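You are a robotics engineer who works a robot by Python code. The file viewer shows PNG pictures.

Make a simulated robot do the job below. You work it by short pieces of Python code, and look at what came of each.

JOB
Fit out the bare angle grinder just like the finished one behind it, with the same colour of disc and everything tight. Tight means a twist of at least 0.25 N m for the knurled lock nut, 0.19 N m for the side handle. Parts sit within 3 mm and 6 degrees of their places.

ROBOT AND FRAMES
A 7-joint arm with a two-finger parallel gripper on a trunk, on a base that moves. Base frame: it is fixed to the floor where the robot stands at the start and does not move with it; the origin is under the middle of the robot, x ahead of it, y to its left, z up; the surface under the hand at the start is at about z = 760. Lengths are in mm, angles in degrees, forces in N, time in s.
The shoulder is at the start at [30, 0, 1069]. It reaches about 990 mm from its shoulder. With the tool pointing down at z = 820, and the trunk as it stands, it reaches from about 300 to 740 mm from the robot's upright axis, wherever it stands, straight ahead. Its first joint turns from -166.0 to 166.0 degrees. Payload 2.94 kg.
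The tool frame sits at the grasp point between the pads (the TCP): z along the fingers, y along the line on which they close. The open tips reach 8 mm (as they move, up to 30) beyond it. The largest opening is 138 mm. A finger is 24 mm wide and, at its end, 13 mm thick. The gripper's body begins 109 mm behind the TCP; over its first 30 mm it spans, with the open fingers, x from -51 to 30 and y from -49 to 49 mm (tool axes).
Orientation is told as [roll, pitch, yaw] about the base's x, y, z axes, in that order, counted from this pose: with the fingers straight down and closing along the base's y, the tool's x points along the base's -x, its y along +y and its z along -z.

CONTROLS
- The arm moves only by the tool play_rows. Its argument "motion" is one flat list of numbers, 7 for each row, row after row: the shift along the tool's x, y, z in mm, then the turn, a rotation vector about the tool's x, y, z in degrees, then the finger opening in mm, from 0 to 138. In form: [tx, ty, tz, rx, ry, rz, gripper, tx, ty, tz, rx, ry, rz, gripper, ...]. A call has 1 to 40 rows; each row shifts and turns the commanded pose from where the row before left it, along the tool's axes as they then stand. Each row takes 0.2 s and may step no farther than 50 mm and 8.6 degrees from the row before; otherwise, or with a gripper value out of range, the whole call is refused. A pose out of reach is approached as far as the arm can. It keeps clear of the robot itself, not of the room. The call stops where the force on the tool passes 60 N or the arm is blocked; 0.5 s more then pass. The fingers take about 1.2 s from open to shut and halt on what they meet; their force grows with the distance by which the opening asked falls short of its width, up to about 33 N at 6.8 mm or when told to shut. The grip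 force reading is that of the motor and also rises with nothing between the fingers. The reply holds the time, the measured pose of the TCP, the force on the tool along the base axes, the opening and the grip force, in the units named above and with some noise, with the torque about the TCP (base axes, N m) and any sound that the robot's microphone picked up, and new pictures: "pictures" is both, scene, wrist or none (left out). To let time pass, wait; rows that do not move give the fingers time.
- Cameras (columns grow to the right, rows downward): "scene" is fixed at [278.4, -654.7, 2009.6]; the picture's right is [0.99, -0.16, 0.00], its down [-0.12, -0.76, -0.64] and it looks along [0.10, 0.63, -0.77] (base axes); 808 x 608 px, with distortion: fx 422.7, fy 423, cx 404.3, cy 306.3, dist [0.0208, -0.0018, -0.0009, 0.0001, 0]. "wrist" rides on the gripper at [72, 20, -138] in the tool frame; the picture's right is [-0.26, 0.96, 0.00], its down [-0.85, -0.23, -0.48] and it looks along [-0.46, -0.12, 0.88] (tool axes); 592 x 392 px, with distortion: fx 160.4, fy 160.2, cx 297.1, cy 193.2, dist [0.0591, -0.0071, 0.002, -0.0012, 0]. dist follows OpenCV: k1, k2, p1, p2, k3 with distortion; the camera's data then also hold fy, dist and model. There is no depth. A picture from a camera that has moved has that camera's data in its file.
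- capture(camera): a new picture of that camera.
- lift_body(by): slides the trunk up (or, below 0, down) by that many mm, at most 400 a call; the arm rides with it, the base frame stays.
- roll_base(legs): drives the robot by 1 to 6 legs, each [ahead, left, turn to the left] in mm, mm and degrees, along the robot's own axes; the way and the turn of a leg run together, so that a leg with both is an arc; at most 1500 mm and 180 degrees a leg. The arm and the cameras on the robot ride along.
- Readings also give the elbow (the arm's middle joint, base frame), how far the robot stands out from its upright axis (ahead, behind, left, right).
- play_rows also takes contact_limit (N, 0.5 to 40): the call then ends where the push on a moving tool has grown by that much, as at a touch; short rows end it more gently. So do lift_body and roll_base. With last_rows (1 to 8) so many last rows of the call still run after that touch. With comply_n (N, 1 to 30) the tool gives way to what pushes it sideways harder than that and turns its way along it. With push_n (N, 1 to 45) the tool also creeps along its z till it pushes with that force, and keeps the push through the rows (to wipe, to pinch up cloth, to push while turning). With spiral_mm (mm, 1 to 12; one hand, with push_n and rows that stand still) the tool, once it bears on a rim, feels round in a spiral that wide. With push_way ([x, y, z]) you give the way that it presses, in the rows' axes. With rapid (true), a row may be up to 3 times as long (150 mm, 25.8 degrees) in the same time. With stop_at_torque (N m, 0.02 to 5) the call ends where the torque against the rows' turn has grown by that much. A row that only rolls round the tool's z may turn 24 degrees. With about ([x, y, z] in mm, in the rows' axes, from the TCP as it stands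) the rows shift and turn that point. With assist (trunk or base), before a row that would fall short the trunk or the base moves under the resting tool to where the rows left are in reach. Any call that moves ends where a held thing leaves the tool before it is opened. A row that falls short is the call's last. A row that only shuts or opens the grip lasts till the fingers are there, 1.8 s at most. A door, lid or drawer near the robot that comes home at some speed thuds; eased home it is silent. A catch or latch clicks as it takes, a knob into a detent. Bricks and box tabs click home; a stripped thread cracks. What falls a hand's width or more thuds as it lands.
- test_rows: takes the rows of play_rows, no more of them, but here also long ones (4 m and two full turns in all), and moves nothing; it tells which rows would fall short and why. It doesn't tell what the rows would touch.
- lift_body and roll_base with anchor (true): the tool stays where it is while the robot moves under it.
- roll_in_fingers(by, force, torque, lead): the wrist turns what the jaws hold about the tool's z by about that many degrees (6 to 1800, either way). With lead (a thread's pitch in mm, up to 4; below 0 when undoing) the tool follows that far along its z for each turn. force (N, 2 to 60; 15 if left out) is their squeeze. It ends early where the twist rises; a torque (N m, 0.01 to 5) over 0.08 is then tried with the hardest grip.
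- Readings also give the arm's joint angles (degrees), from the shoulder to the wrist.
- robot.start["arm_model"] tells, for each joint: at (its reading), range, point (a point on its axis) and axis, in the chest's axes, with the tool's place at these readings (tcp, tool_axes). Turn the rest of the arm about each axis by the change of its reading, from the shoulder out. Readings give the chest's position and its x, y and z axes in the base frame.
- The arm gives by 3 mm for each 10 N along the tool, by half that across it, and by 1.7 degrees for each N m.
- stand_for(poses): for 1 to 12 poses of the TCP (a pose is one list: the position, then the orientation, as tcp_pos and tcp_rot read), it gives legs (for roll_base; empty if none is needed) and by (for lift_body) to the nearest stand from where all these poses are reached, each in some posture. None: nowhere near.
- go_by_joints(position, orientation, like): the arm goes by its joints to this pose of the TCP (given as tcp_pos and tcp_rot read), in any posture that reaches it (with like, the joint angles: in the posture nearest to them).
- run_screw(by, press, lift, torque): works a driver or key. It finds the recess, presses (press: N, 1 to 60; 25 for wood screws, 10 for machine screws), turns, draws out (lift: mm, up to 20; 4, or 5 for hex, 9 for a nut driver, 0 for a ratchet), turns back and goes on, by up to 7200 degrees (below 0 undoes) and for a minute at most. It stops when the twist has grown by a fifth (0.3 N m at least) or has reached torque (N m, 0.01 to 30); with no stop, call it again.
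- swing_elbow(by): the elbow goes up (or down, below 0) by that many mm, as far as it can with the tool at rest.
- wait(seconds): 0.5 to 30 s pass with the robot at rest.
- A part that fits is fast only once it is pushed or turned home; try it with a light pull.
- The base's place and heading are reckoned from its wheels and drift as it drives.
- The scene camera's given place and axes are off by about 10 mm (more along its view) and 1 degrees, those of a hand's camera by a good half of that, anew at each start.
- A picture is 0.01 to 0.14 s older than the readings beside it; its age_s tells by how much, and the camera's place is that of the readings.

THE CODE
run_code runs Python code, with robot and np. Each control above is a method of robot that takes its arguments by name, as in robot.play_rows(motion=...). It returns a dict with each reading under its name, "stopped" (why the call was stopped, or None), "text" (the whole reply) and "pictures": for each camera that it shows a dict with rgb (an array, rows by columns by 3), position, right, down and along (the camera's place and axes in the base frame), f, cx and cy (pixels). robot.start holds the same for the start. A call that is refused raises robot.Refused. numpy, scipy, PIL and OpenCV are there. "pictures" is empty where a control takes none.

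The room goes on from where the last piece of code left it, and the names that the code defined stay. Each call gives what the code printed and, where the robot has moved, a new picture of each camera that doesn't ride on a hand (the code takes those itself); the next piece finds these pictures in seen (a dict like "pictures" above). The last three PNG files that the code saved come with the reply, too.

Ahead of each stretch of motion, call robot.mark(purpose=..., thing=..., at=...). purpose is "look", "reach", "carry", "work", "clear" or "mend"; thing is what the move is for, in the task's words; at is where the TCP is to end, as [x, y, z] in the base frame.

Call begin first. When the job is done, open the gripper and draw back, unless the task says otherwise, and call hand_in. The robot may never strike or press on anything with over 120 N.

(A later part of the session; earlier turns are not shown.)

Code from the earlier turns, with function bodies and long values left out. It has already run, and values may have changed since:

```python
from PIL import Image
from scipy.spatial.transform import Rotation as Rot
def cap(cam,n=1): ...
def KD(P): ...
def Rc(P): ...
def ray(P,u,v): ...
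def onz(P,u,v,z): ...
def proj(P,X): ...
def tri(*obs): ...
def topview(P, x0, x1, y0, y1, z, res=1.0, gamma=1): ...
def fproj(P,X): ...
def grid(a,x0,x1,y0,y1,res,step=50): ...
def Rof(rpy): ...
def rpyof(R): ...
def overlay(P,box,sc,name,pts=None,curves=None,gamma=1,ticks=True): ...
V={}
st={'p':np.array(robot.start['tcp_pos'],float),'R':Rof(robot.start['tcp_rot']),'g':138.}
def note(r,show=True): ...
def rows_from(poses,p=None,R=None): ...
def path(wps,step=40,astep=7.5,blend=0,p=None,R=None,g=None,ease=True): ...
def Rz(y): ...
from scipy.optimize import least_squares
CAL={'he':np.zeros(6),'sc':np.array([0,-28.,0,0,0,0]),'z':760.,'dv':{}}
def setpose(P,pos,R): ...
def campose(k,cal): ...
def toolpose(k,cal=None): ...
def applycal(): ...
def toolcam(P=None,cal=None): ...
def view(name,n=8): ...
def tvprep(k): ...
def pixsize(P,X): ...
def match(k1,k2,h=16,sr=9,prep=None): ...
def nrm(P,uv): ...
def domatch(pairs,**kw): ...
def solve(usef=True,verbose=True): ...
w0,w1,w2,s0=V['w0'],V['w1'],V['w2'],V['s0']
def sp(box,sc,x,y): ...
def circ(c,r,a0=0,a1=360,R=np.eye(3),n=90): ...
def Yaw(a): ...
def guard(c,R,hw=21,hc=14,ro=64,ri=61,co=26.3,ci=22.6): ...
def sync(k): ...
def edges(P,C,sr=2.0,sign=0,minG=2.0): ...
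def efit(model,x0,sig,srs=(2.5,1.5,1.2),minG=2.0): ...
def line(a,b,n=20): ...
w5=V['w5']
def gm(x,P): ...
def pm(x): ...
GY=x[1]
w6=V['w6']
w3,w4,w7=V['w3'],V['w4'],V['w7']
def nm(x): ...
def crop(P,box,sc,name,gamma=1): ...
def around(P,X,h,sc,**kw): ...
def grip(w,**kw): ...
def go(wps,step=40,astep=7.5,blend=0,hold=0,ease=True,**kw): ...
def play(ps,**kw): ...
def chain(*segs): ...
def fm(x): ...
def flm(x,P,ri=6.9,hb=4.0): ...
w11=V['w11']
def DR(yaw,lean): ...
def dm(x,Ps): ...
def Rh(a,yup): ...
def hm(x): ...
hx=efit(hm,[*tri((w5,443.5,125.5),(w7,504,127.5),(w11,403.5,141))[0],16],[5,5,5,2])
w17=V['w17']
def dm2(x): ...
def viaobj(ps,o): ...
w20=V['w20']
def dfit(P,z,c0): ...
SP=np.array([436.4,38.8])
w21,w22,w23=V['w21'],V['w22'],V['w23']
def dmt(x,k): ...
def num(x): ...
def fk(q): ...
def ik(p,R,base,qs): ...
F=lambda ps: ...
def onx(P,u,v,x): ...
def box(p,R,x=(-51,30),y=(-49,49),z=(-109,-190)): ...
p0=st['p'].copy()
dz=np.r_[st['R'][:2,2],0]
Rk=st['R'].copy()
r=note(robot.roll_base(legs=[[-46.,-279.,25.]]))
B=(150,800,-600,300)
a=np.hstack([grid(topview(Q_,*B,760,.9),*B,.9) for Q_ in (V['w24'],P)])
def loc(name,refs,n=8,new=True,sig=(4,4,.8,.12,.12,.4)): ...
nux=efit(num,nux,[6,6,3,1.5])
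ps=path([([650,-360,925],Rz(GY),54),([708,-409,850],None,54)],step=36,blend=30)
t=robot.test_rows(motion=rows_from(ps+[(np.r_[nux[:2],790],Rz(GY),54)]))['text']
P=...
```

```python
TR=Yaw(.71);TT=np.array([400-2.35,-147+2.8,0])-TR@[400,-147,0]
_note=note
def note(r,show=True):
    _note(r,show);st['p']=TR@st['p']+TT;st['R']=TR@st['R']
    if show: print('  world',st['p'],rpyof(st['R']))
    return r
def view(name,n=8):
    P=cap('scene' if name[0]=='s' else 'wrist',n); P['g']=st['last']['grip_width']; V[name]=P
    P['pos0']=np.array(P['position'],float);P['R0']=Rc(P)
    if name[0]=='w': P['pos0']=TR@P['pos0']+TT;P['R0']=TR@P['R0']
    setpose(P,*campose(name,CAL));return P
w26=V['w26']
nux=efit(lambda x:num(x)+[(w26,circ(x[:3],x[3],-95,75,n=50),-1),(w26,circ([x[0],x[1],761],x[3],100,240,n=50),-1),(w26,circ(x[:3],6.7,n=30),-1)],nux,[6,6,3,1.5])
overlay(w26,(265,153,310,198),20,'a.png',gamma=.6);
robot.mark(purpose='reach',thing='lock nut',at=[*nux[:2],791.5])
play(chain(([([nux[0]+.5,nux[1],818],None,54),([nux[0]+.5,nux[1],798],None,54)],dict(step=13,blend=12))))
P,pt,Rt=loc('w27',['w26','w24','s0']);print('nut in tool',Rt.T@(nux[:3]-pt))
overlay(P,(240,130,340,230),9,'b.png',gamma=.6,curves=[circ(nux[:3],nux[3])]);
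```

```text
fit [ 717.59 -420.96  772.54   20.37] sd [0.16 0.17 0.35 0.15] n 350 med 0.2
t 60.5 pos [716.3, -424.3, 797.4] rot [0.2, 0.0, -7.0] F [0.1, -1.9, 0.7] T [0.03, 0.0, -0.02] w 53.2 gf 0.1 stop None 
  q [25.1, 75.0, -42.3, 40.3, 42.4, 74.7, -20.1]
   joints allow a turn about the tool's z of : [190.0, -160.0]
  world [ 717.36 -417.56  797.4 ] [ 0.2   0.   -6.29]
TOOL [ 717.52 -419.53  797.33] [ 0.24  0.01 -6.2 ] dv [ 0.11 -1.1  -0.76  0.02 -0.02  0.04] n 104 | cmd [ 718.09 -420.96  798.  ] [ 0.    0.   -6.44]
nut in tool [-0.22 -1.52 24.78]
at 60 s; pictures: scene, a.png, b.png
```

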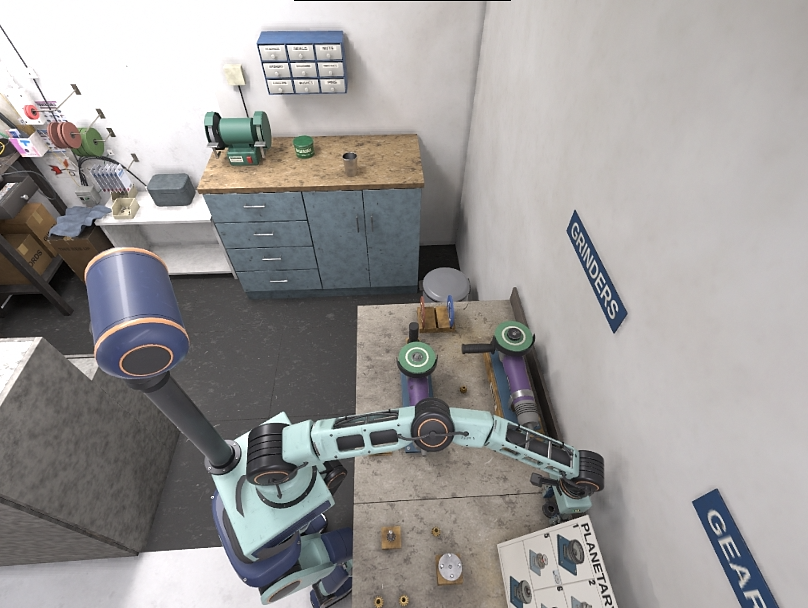

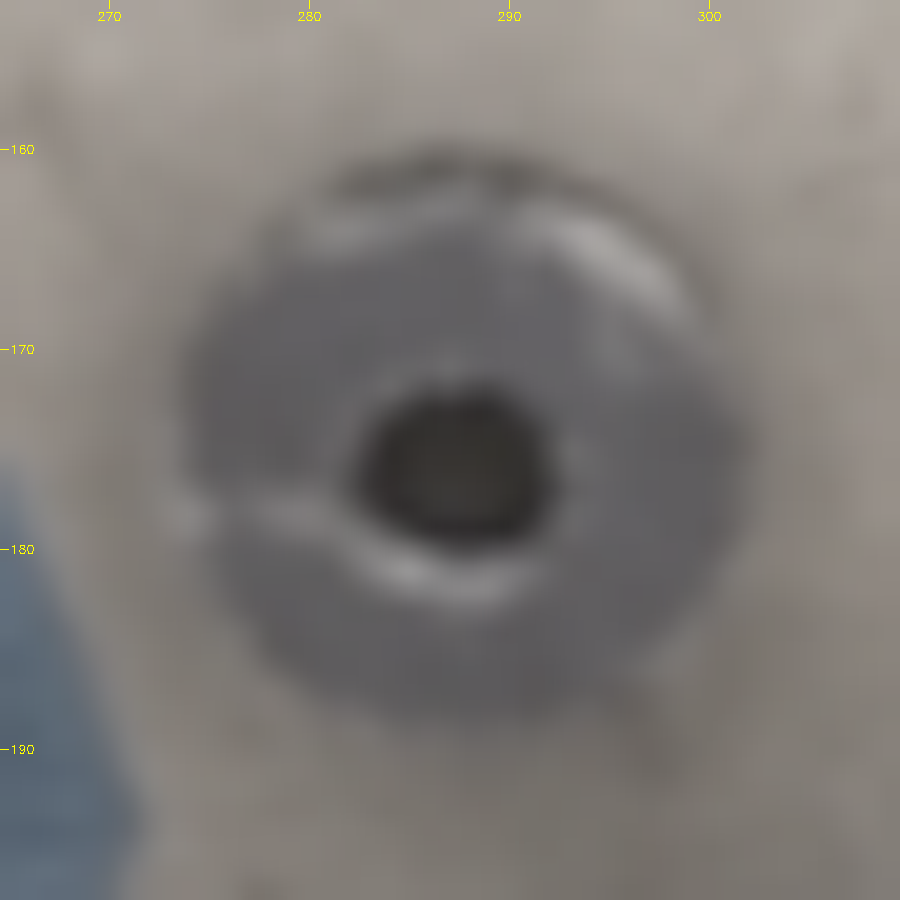

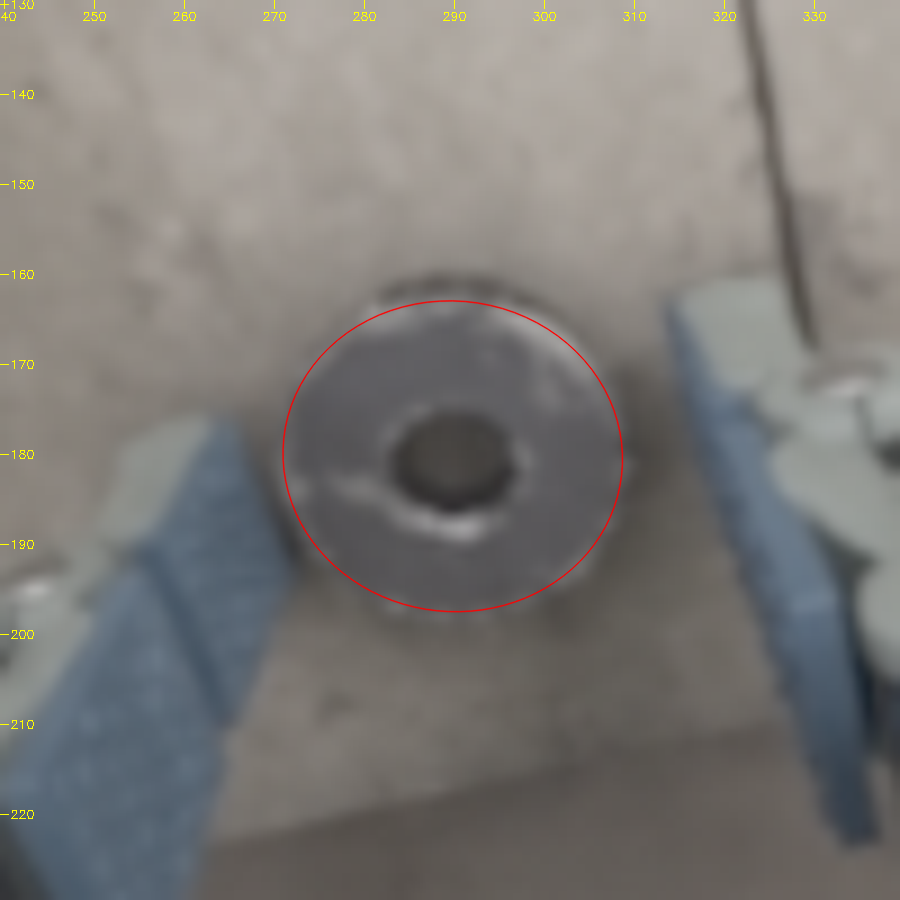

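```python
p1=st['p']+[.4,-.7,-5.8]
play([((st['p']+p1)/2,st['R'],51),(p1,st['R'],48),(p1,st['R'],48),(p1,st['R'],32)])
P,pt,Rt=loc('w28',['w26','w27','s0']);print('nut in tool',Rt.T@(nux[:3]-pt))
overlay(P,(240,130,340,230),9,'b.png',gamma=.6,curves=[circ(nux[:3],nux[3])]);
```

```text
t 61.6 pos [716.7, -427.4, 791.3] rot [0.2, 0.0, -7.0] F [0.0, -0.4, 0.5] T [0.02, 0.02, 0.0] w 41.7 gf 29.4 stop None 
  q [25.3, 75.4, -42.1, 40.3, 42.5, 74.2, -20.2]
   mean force : [-0.05, -0.36, -0.08]
   joints allow a turn about the tool's z of : [190.0, -160.0]
  world [ 717.8  -420.65  791.3 ] [ 0.2   0.   -6.29]
TOOL [ 716.99 -420.88  792.03] [ 0.2  -0.06 -6.14] dv [-0.15  0.6  -1.37  0.03 -0.02  0.04] n 148 | cmd [ 718.49 -421.66  792.2 ] [ 0.    0.   -6.44]
nut in tool [-0.58 -0.08 19.49]
at 62 s; pictures: scene, b.png
```

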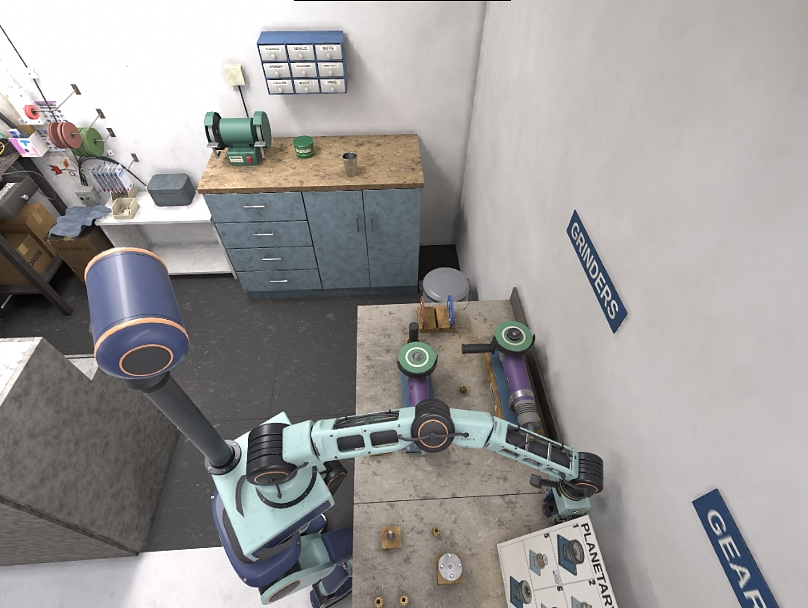

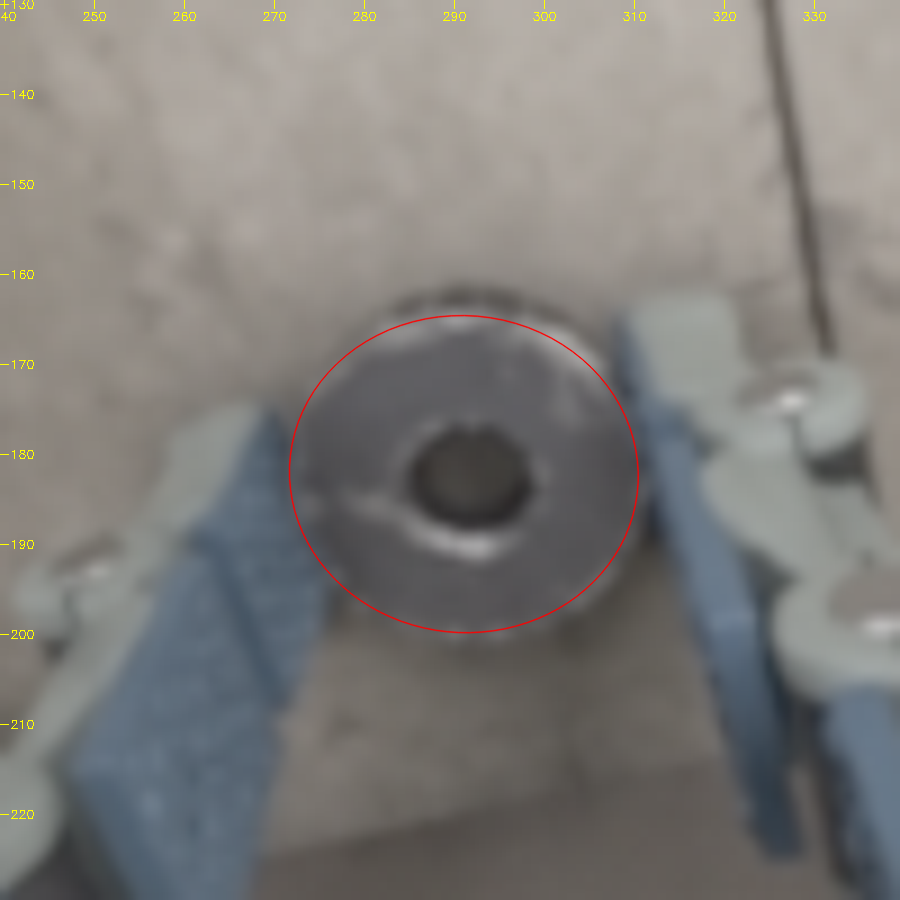

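```python
w27,w28=V['w27'],V['w28']
x=efit(lambda x:[(P,circ(x[:3],x[3],n=40),-1) for P in (w26,w27,w28)]+[(s0,circ(x[:3],x[3],n=20),-1)],[*nux[:3],6.5],[2,2,1,1],srs=(1.5,1.2))
nin=Rt.T@(x[:3]-pt);print(nin)
robot.mark(purpose='carry',thing='lock nut',at=[*SP,934])
nin=np.array([-.9,.2,32.]);Rn=Rz(120);tp=np.r_[SP+[0,.3],907]-Rn@nin
ps=chain(([([716,-417,840],None,32),([655,-345,935],Rz(5),32),(tp+[0,0,18],Rn,32)],dict(step=32,astep=8.2,blend=30)),([(tp,None,32)],dict(step=8)))
t=robot.test_rows(motion=rows_from(ps))['text'];print(len(ps),t)
if t.startswith('every'):
    play(ps)
    P,pt,Rt=loc('w29',['w24','w25','s0','w17']);print('nut',pt+Rt@nin)
    overlay(P,(0,0,592,392),2.5,'a.png');
    overlay(P,(225,110,355,240),8,'b.png',gamma=.8,curves=[circ([*SP,892.1],36),circ([*SP,892.1],57.3)]);
```

```text
fit [ 717.66 -420.59  772.48    7.08] sd [0.35 0.2  0.83 0.09] n 140 med 0.2
[-0.62  0.29 19.54]
25 every row is in reach
t 66.9 pos [440.6, 35.5, 938.4] rot [0.1, -0.1, 119.5] F [-0.5, -0.2, -1.5] T [0.02, 0.01, -0.03] w 41.7 gf 29.9 stop None 
  q [-30.3, 27.7, -23.6, 98.0, 13.1, 57.0, -92.5]
   joints allow a turn about the tool's z of : [300.0, -90.0]
  world [435.99  38.79 938.4 ] [  0.1   -0.1  120.21]
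TOOL [437.7   37.95 938.31] [  0.15  -0.35 120.16] dv [ 0.44 -0.27  0.09  0.12  0.05 -0.07] n 503 | cmd [437.02  38.42 939.  ] [  0.   0. 120.]
nut [436.91  38.76 906.31]
at 67 s; pictures: scene, a.png, b.png
```

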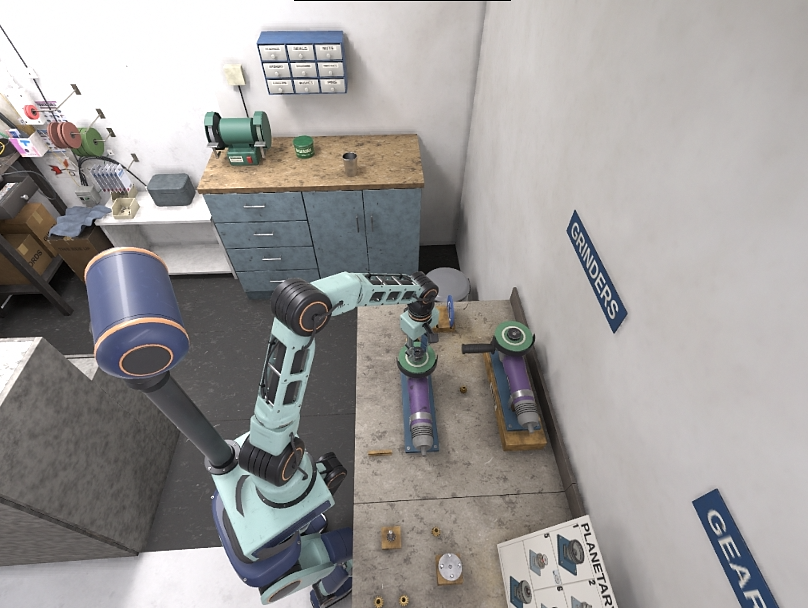

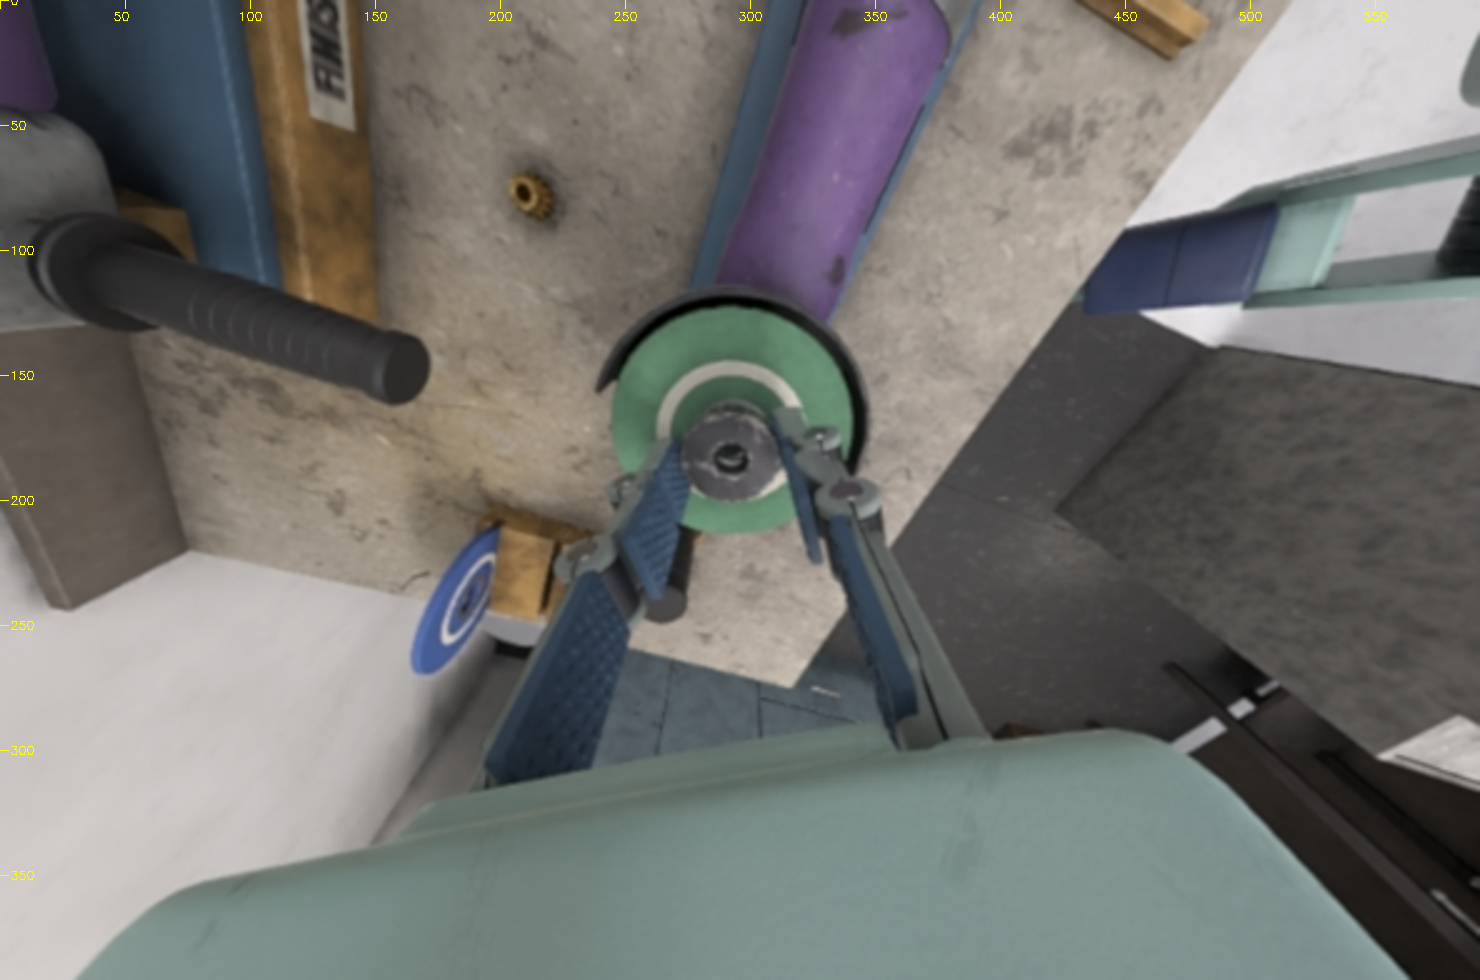

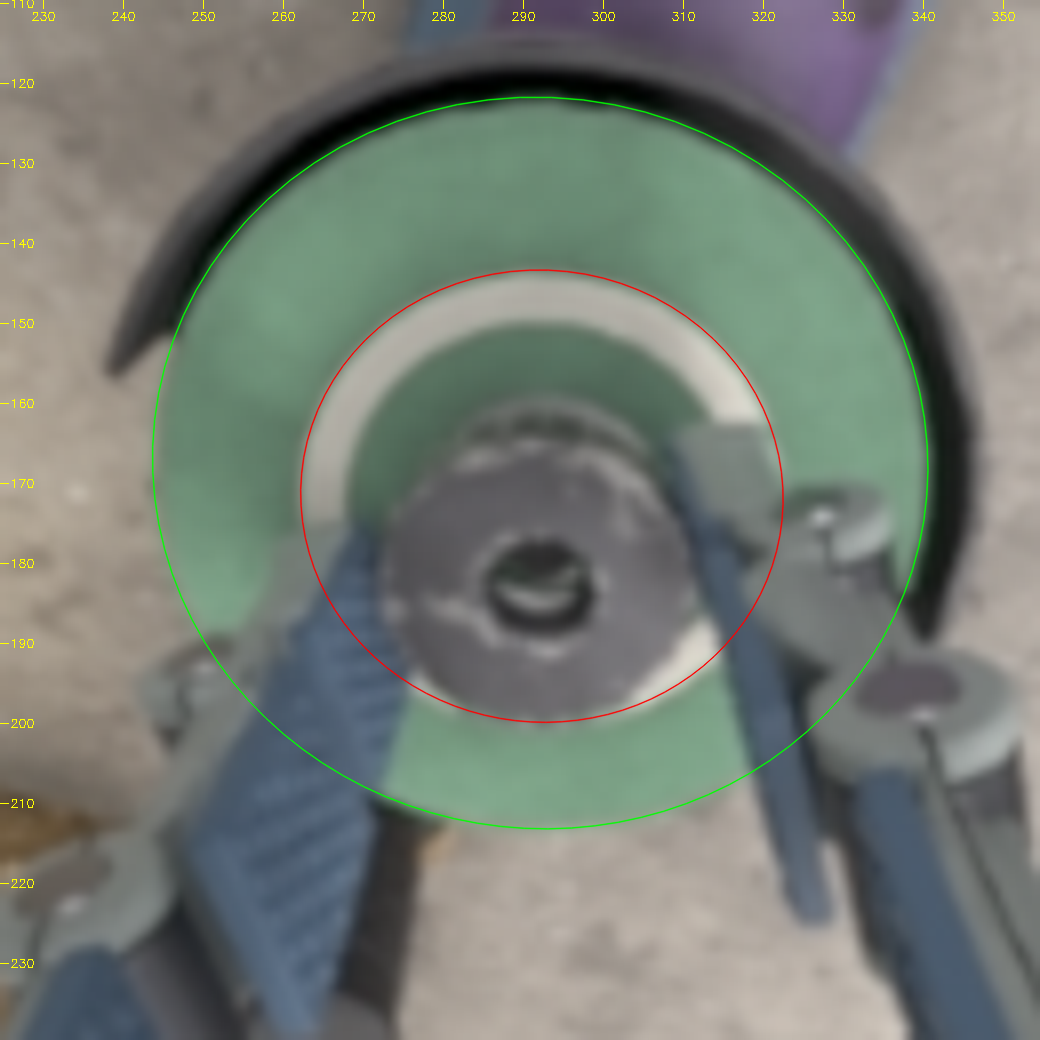

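```python
def spfit(P):
    return efit(lambda x:[(P,circ([x[0],x[1],x[2]],64.1,190,350,n=70),-1)],[*SP,893.5],[2,2,.5],srs=(1.2,1.2))
def nutfit(k,zt=19.5):
    p_,R_=toolpose(k);x=efit(lambda x:[(V[k],circ(p_+R_@[x[0],x[1],zt],x[2],n=40),-1)],[-.6,.3,7],[2,2,.5],srs=(1.5,1.2));return x
x=spfit(P);n_=nutfit('w29');nin=np.r_[n_[:2],32];c=pt+Rt@nin;print('nut',c)
d=np.r_[(SP+x[:2])/2-c[:2],0];print(d)
p0=st['p']+.8*d;Rk=st['R']
r=play([(p0+[0,0,-dz],Rk,32) for dz in (1.2,2.4,3.6,4.8,6,7.2,8.4,9.6,11)],contact_limit=5)
P,pt,Rt=loc('w30',['w29','w25','s0']);n_=nutfit('w30');print('nut',pt+Rt@nin)
overlay(P,(245,135,335,225),10,'b.png',gamma=.7);
```

```text
fit [436.13  38.79 893.58] sd [0.19 0.16 0.47] n 56 med 0.31
fit [-1.04  0.76  7.28] sd [0.18 0.17 0.12] n 40 med 0.12
nut [436.36  38.6  906.31]
[-0.09  0.2   0.  ]
t 69.4 pos [441.2, 35.2, 929.5] rot [0.1, -0.1, 119.4] F [-0.3, 0.2, -0.7] T [0.03, -0.01, 0.03] w 41.7 gf 28.7 stop stopped in row 9: the force on the tool changed by as much as was asked; the commanded pose now lies on the row's line, as far along as the tool got 
  q [-30.0, 28.3, -23.2, 98.6, 13.3, 55.9, -92.6]
   joints allow a turn about the tool's z of : [300.0, -140.0]
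   stopped in row 9 : the force on the tool changed by as much as was asked; the commanded pose now lies on the row's line, as far along as the tool got
  world [436.59  38.5  929.5 ] [  0.1   -0.1  120.11]
TOOL [437.19  37.84 930.14] [  0.16  -0.34 120.12] dv [ 0.05  0.63 -0.44  0.08 -0.01 -0.08] n 468 | cmd [436.59  38.5  929.5 ] [  0.1   -0.1  120.11]
fit [-0.55  0.83  7.39] sd [0.3  0.2  0.17] n 30 med 0.16
nut [435.84  38.48 898.15]
at 69 s; pictures: scene, b.png
```

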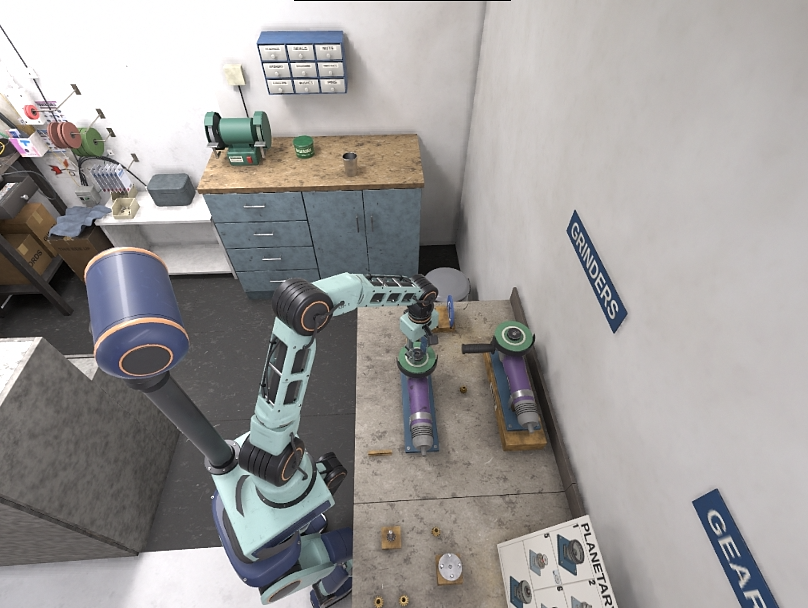

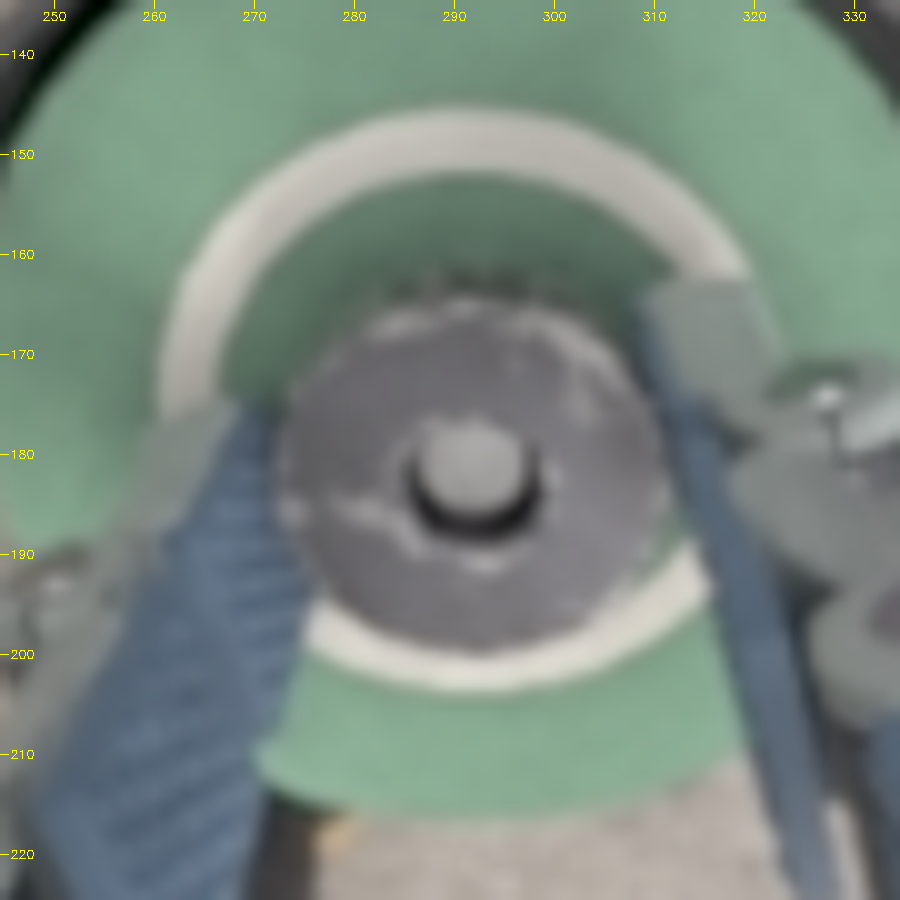

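```python
sync('w30');robot.mark(purpose='work',thing='lock nut',at=[*SP,924])
ab=[-.75,.5,26.]
try:
    r=note(robot.play_rows(motion=[0,0,0,0,0,18,32]*14,push_n=5,about=ab,stop_at_torque=.25))
except robot.Refused as e:
    print(e);r=note(robot.play_rows(motion=[0,0,0,0,0,8.4,32]*30,push_n=5,about=ab,stop_at_torque=.25))
P,pt,Rt=loc('w31',['w24','w25','s0','w17']);n_=nutfit('w31');print('nut',pt+Rt@nin)
overlay(P,(245,135,335,225),10,'b.png',gamma=.7);
```

```text
t 72.7 pos [439.3, 38.1, 928.6] rot [-0.1, 0.1, -133.0] F [0.7, 2.6, 1.2] T [0.14, 0.02, -0.04] w 41.7 gf 29.4 stop None 
  q [-59.2, 47.7, -69.9, 98.8, 48.2, 69.2, 134.2]
   joints allow a turn about the tool's z of : [50.0, -360.0]
  world [434.65  41.37 928.6 ] [  -0.1     0.1  -132.29]
TOOL [436.72  39.7  928.87] [  -0.06    0.15 -132.3 ] dv [ 0.32 -0.3   0.    0.1   0.04 -0.06] n 788 | cmd [434.65  41.37 928.6 ] [  -0.1     0.1  -132.29]
fit [-0.51  0.73  7.3 ] sd [0.27 0.19 0.16] n 27 med 0.09
nut [436.61  38.5  896.87]
at 73 s; pictures: scene, b.png
```

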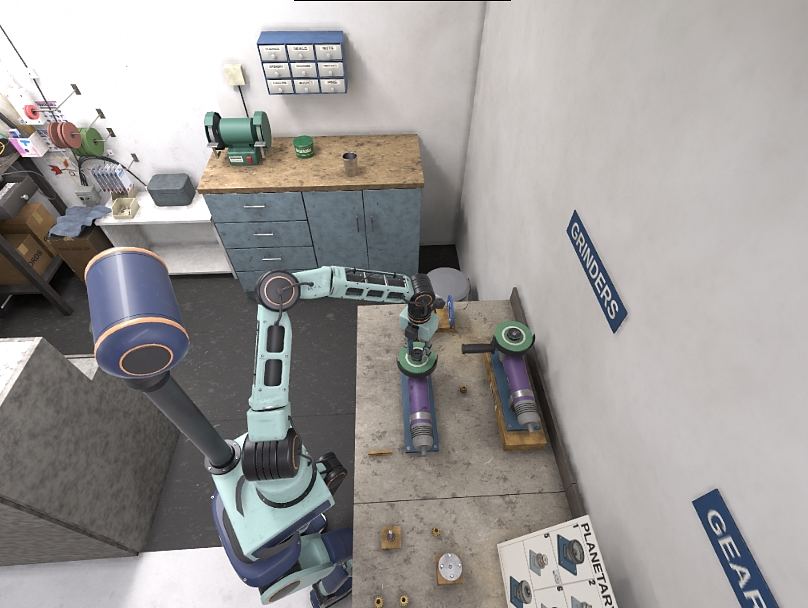

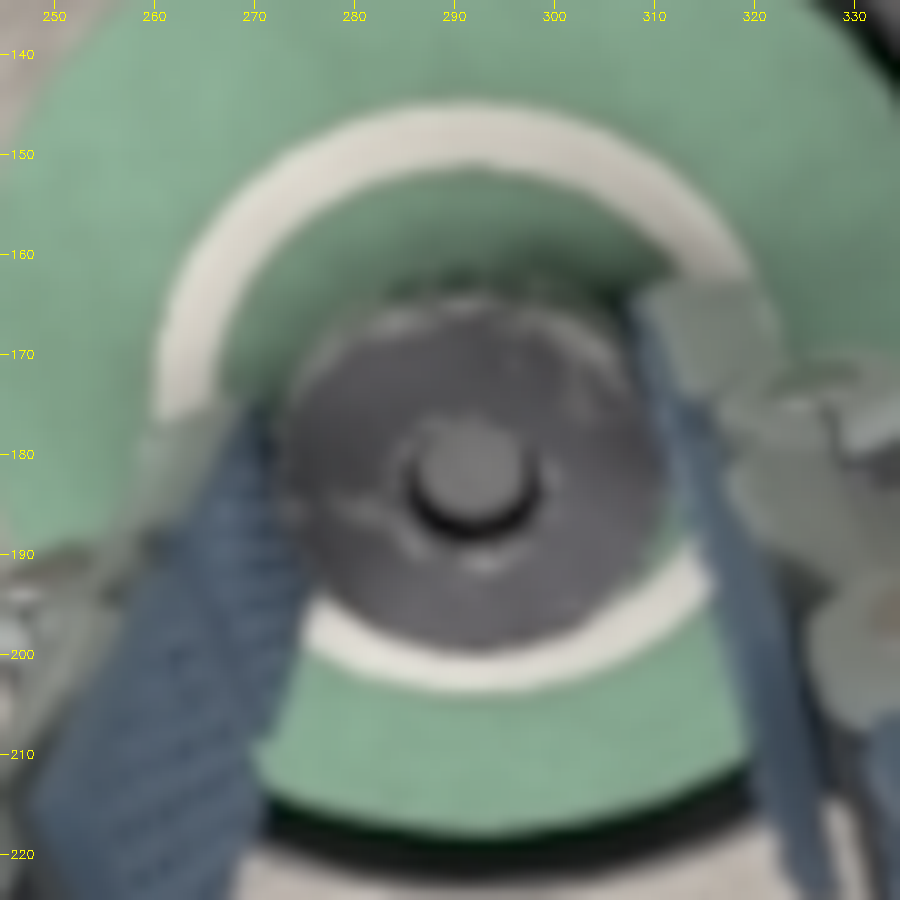

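```python
def ringfit(k):
    p_,R_=toolpose(k)
    return efit(lambda x:[(V[k],circ(p_+R_@x,r,a0,a1,R_,40)) for r,a0,a1 in ((36,-70,70),(29.6,-70,70),(57.1,-65,65),(57.1,140,215),(36,140,215))],[-.5,.5,p_[2]-892.1],[3,3,3],srs=(1.5,1.2))
for k in ('w29','w30','w31'): ringfit(k)
r=note(robot.roll_in_fingers(by=1100,force=15,torque=.4,lead=2));print(r['text'])
P,pt,Rt=loc('w32',['w24','w25','s0','w17']);ringfit('w32')
overlay(P,(245,135,335,225),10,'b.png',gamma=.7);
```

```text
fit [-1.55  0.46 46.34] sd [0.11 0.12 0.33] n 181 med 0.19
fit [-1.38 -0.01 37.9 ] sd [0.1  0.11 0.28] n 188 med 0.12
fit [-0.67  0.21 36.14] sd [0.1  0.11 0.26] n 195 med 0.1
t 110.8 pos [439.3, 36.2, 923.1] rot [0.0, 0.5, -16.2] F [0.0, 0.3, -0.1] T [0.01, 0.05, 0.0] w 63.3 gf 0.1 stop the twist at the wrist rose to the torque asked for 
  q [-25.9, 28.3, -17.6, 98.7, 10.5, 55.0, 45.4]
   mean force : [0.01, 0.29, 0.28]
   fingers rolled : 843.0
   strokes : 7
  world [434.68  39.47 923.1 ] [  0.     0.5  -15.49]
time: 110.8
tcp_pos: [439.3, 36.2, 923.1]
tcp_rot: [0.0, 0.5, -16.2]
force: [0.0, 0.3, -0.1]
mean force: [0.01, 0.29, 0.28]
torque: [0.01, 0.05, 0.0]
grip_width: 63.3
gripper_force: 0.1
joint angles: [-25.9, 28.3, -17.6, 98.7, 10.5, 55.0, 45.4]
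elbow: [182.4, -118.4, 1371.4]
trunk travel left (down, up): [-290.0, 164.0]
robot x, y, heading: [15.2, -282.9, 24.9]
stands out: [570.0, 283.0, 283.0, 283.0]
chest position: [17.5, -280.1, 1069.1]
chest axes: [[0.9064, 0.4224, 0.0], [-0.4224, 0.9064, 0.0], [0.0, 0.0, 1.0]]
fingers rolled: 843.0
strokes: 7
stopped: the twist at the wrist rose to the torque asked for
TOOL [436.05  38.72 923.65] [ -0.09   0.47 -15.59] dv [ 0.47 -0.53  0.21  0.02 -0.03 -0.02] n 904 | cmd [434.68  39.47 923.1 ] [  0.     0.5  -15.49]
fit [-0.23  1.12 30.59] sd [0.09 0.1  0.22] n 199 med 0.1
at 111 s; pictures: scene, b.png
```

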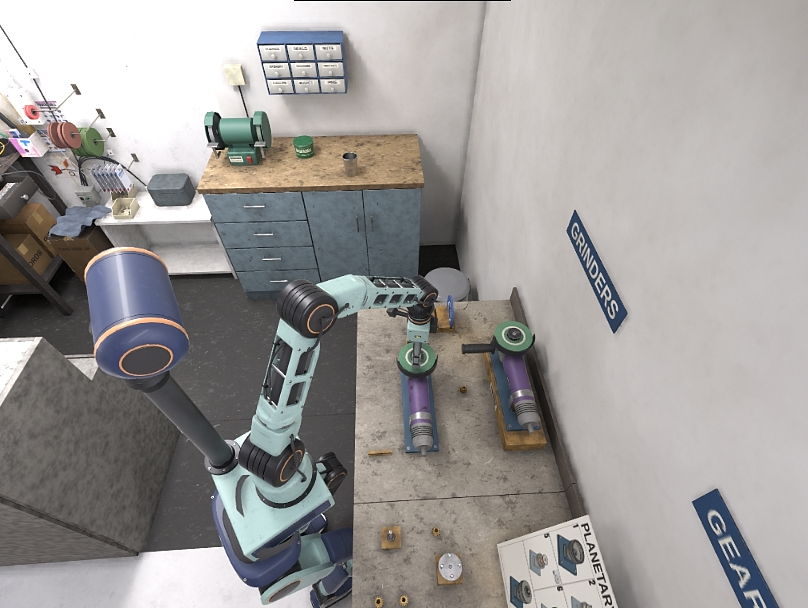

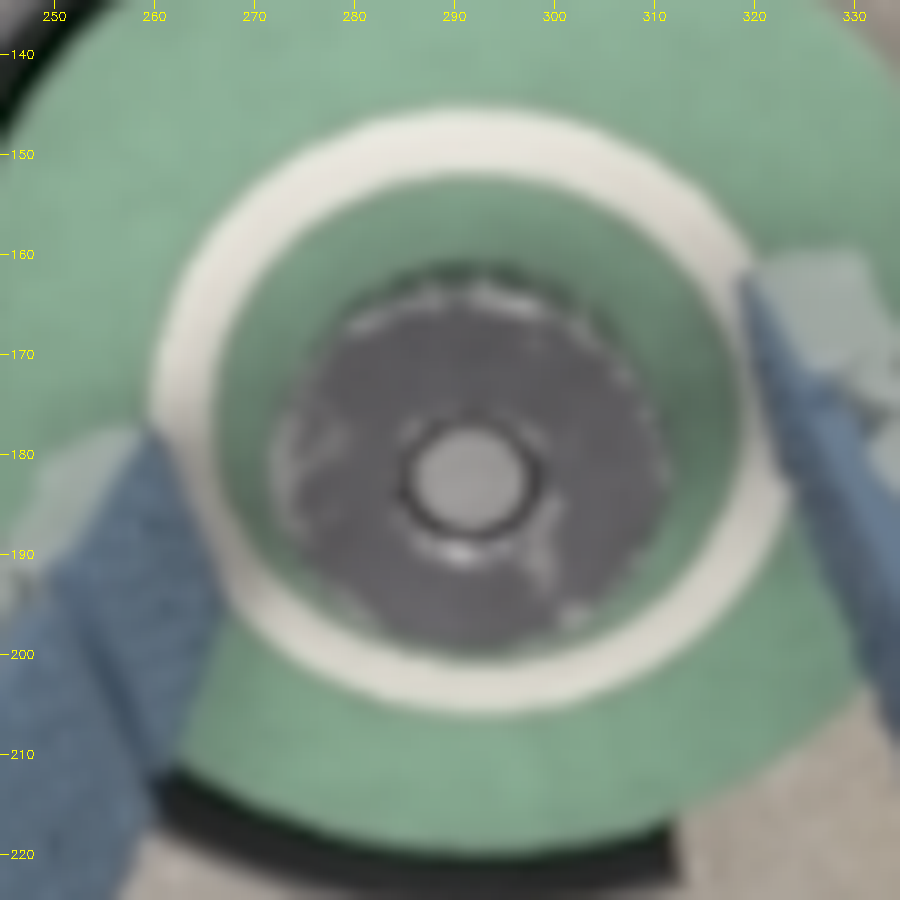

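```python
w29,w31,w32,w24,w25=[V[k] for k in('w29','w31','w32','w24','w25')]
x=efit(lambda x:[(w32,circ([*SP,x[0]],20.5,-90,70,n=40),-1),(w32,circ([*SP,x[0]],7.3,n=40),-1)],[904.4],[3],srs=(1.5,1.2))
def prof(P,a,u,ts,r0=15,sr=5):
    """silhouette radius on both sides along axis a+t*u"""
    out=[]
    for sgn in (1,-1):
        def C(r):
            pts=[]
            for t in ts:
                c=a+t*u;v=P['position']-c;v=v-u*(u@v);D=np.linalg.norm(v);v/=D;w=np.cross(u,v)*sgn;s=r/D
                pts.append(c+r*(s*v+np.sqrt(1-s*s)*w))
            return np.array(pts)
        i,q,n=edges(P,C(r0),sr,0,4);a0=fproj(P,C(r0))[i];a1=fproj(P,C(r0+1))[i]
        rr=np.full(len(ts),np.nan);rr[i]=r0+((q-a0)*n).sum(1)/((a1-a0)*n).sum(1);out.append(rr)
    return np.array(out)
hx=efit(lambda x:[(P,circ(x[:3],x[3],-20,170,n=30),-1) for P in (w5,w6,w7,w11,w24,w32)]+[(w17,circ(x[:3],x[3],90,250,n=30),-1)],hx,[5,5,5,2])
ts=np.arange(776,886,4.)
print(ts)
for P in (w20,w23): print(prof(P,np.r_[hx[:2],0],np.array([0,0,1.]),ts).round(1))
overlay(w29,(0,70,190,180),8,'a.png',gamma=.6);
overlay(w31,(0,0,592,392),2.5,'b.png',gamma=.7);
overlay(w23,(330,200,530,310),7,'c.png',gamma=.6);
```

```text
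fit [903.25] sd [0.4] n 56 med 0.36
fit [451.15 167.75 880.54  16.97] sd [0.11 0.15 0.21 0.13] n 179 med 0.19
[776. 780. 784. 788. 792. 796. 800. 804. 808. 812. 816. 820. 824. 828.
 832. 836. 840. 844. 848. 852. 856. 860. 864. 868. 872. 876. 880. 884.]
[[13.6  nan 11.8 12.6 19.6 13.1 13.6 13.9 14.3 14.3 14.8 15.3 15.1 15.
  15.2 15.1 15.  15.1 15.  14.9 14.8 15.  14.7 14.8  nan 13.2  nan 18. ]
 [ nan  nan  nan 12.2 17.2 13.6 14.  14.1 14.4 14.7 14.8 15.4 15.2 15.5
  15.7 15.2 15.  15.2 15.3 15.2 13.1  nan  nan 14.   nan  nan 17.1 16.8]]
[[19.4 19.2 10.9 12.7 12.8 12.9 13.5 13.8 14.2 14.5 14.9 14.9 14.9 15.
  14.8 15.  14.9 15.7 12.2 15.8 12.1  nan  nan  nan 17.5 16.4 16.5 14.1]
 [17.7  nan  nan 12.6 15.6 13.5 13.8 14.2 14.5 14.8 15.2 15.6 15.  15.
   nan  nan  nan 10.9  nan  nan 17.3 17.1 17.4 14.8 14.1 16.4 16.3 17.7]]
at 111 s; pictures: a.png, b.png, c.png
```

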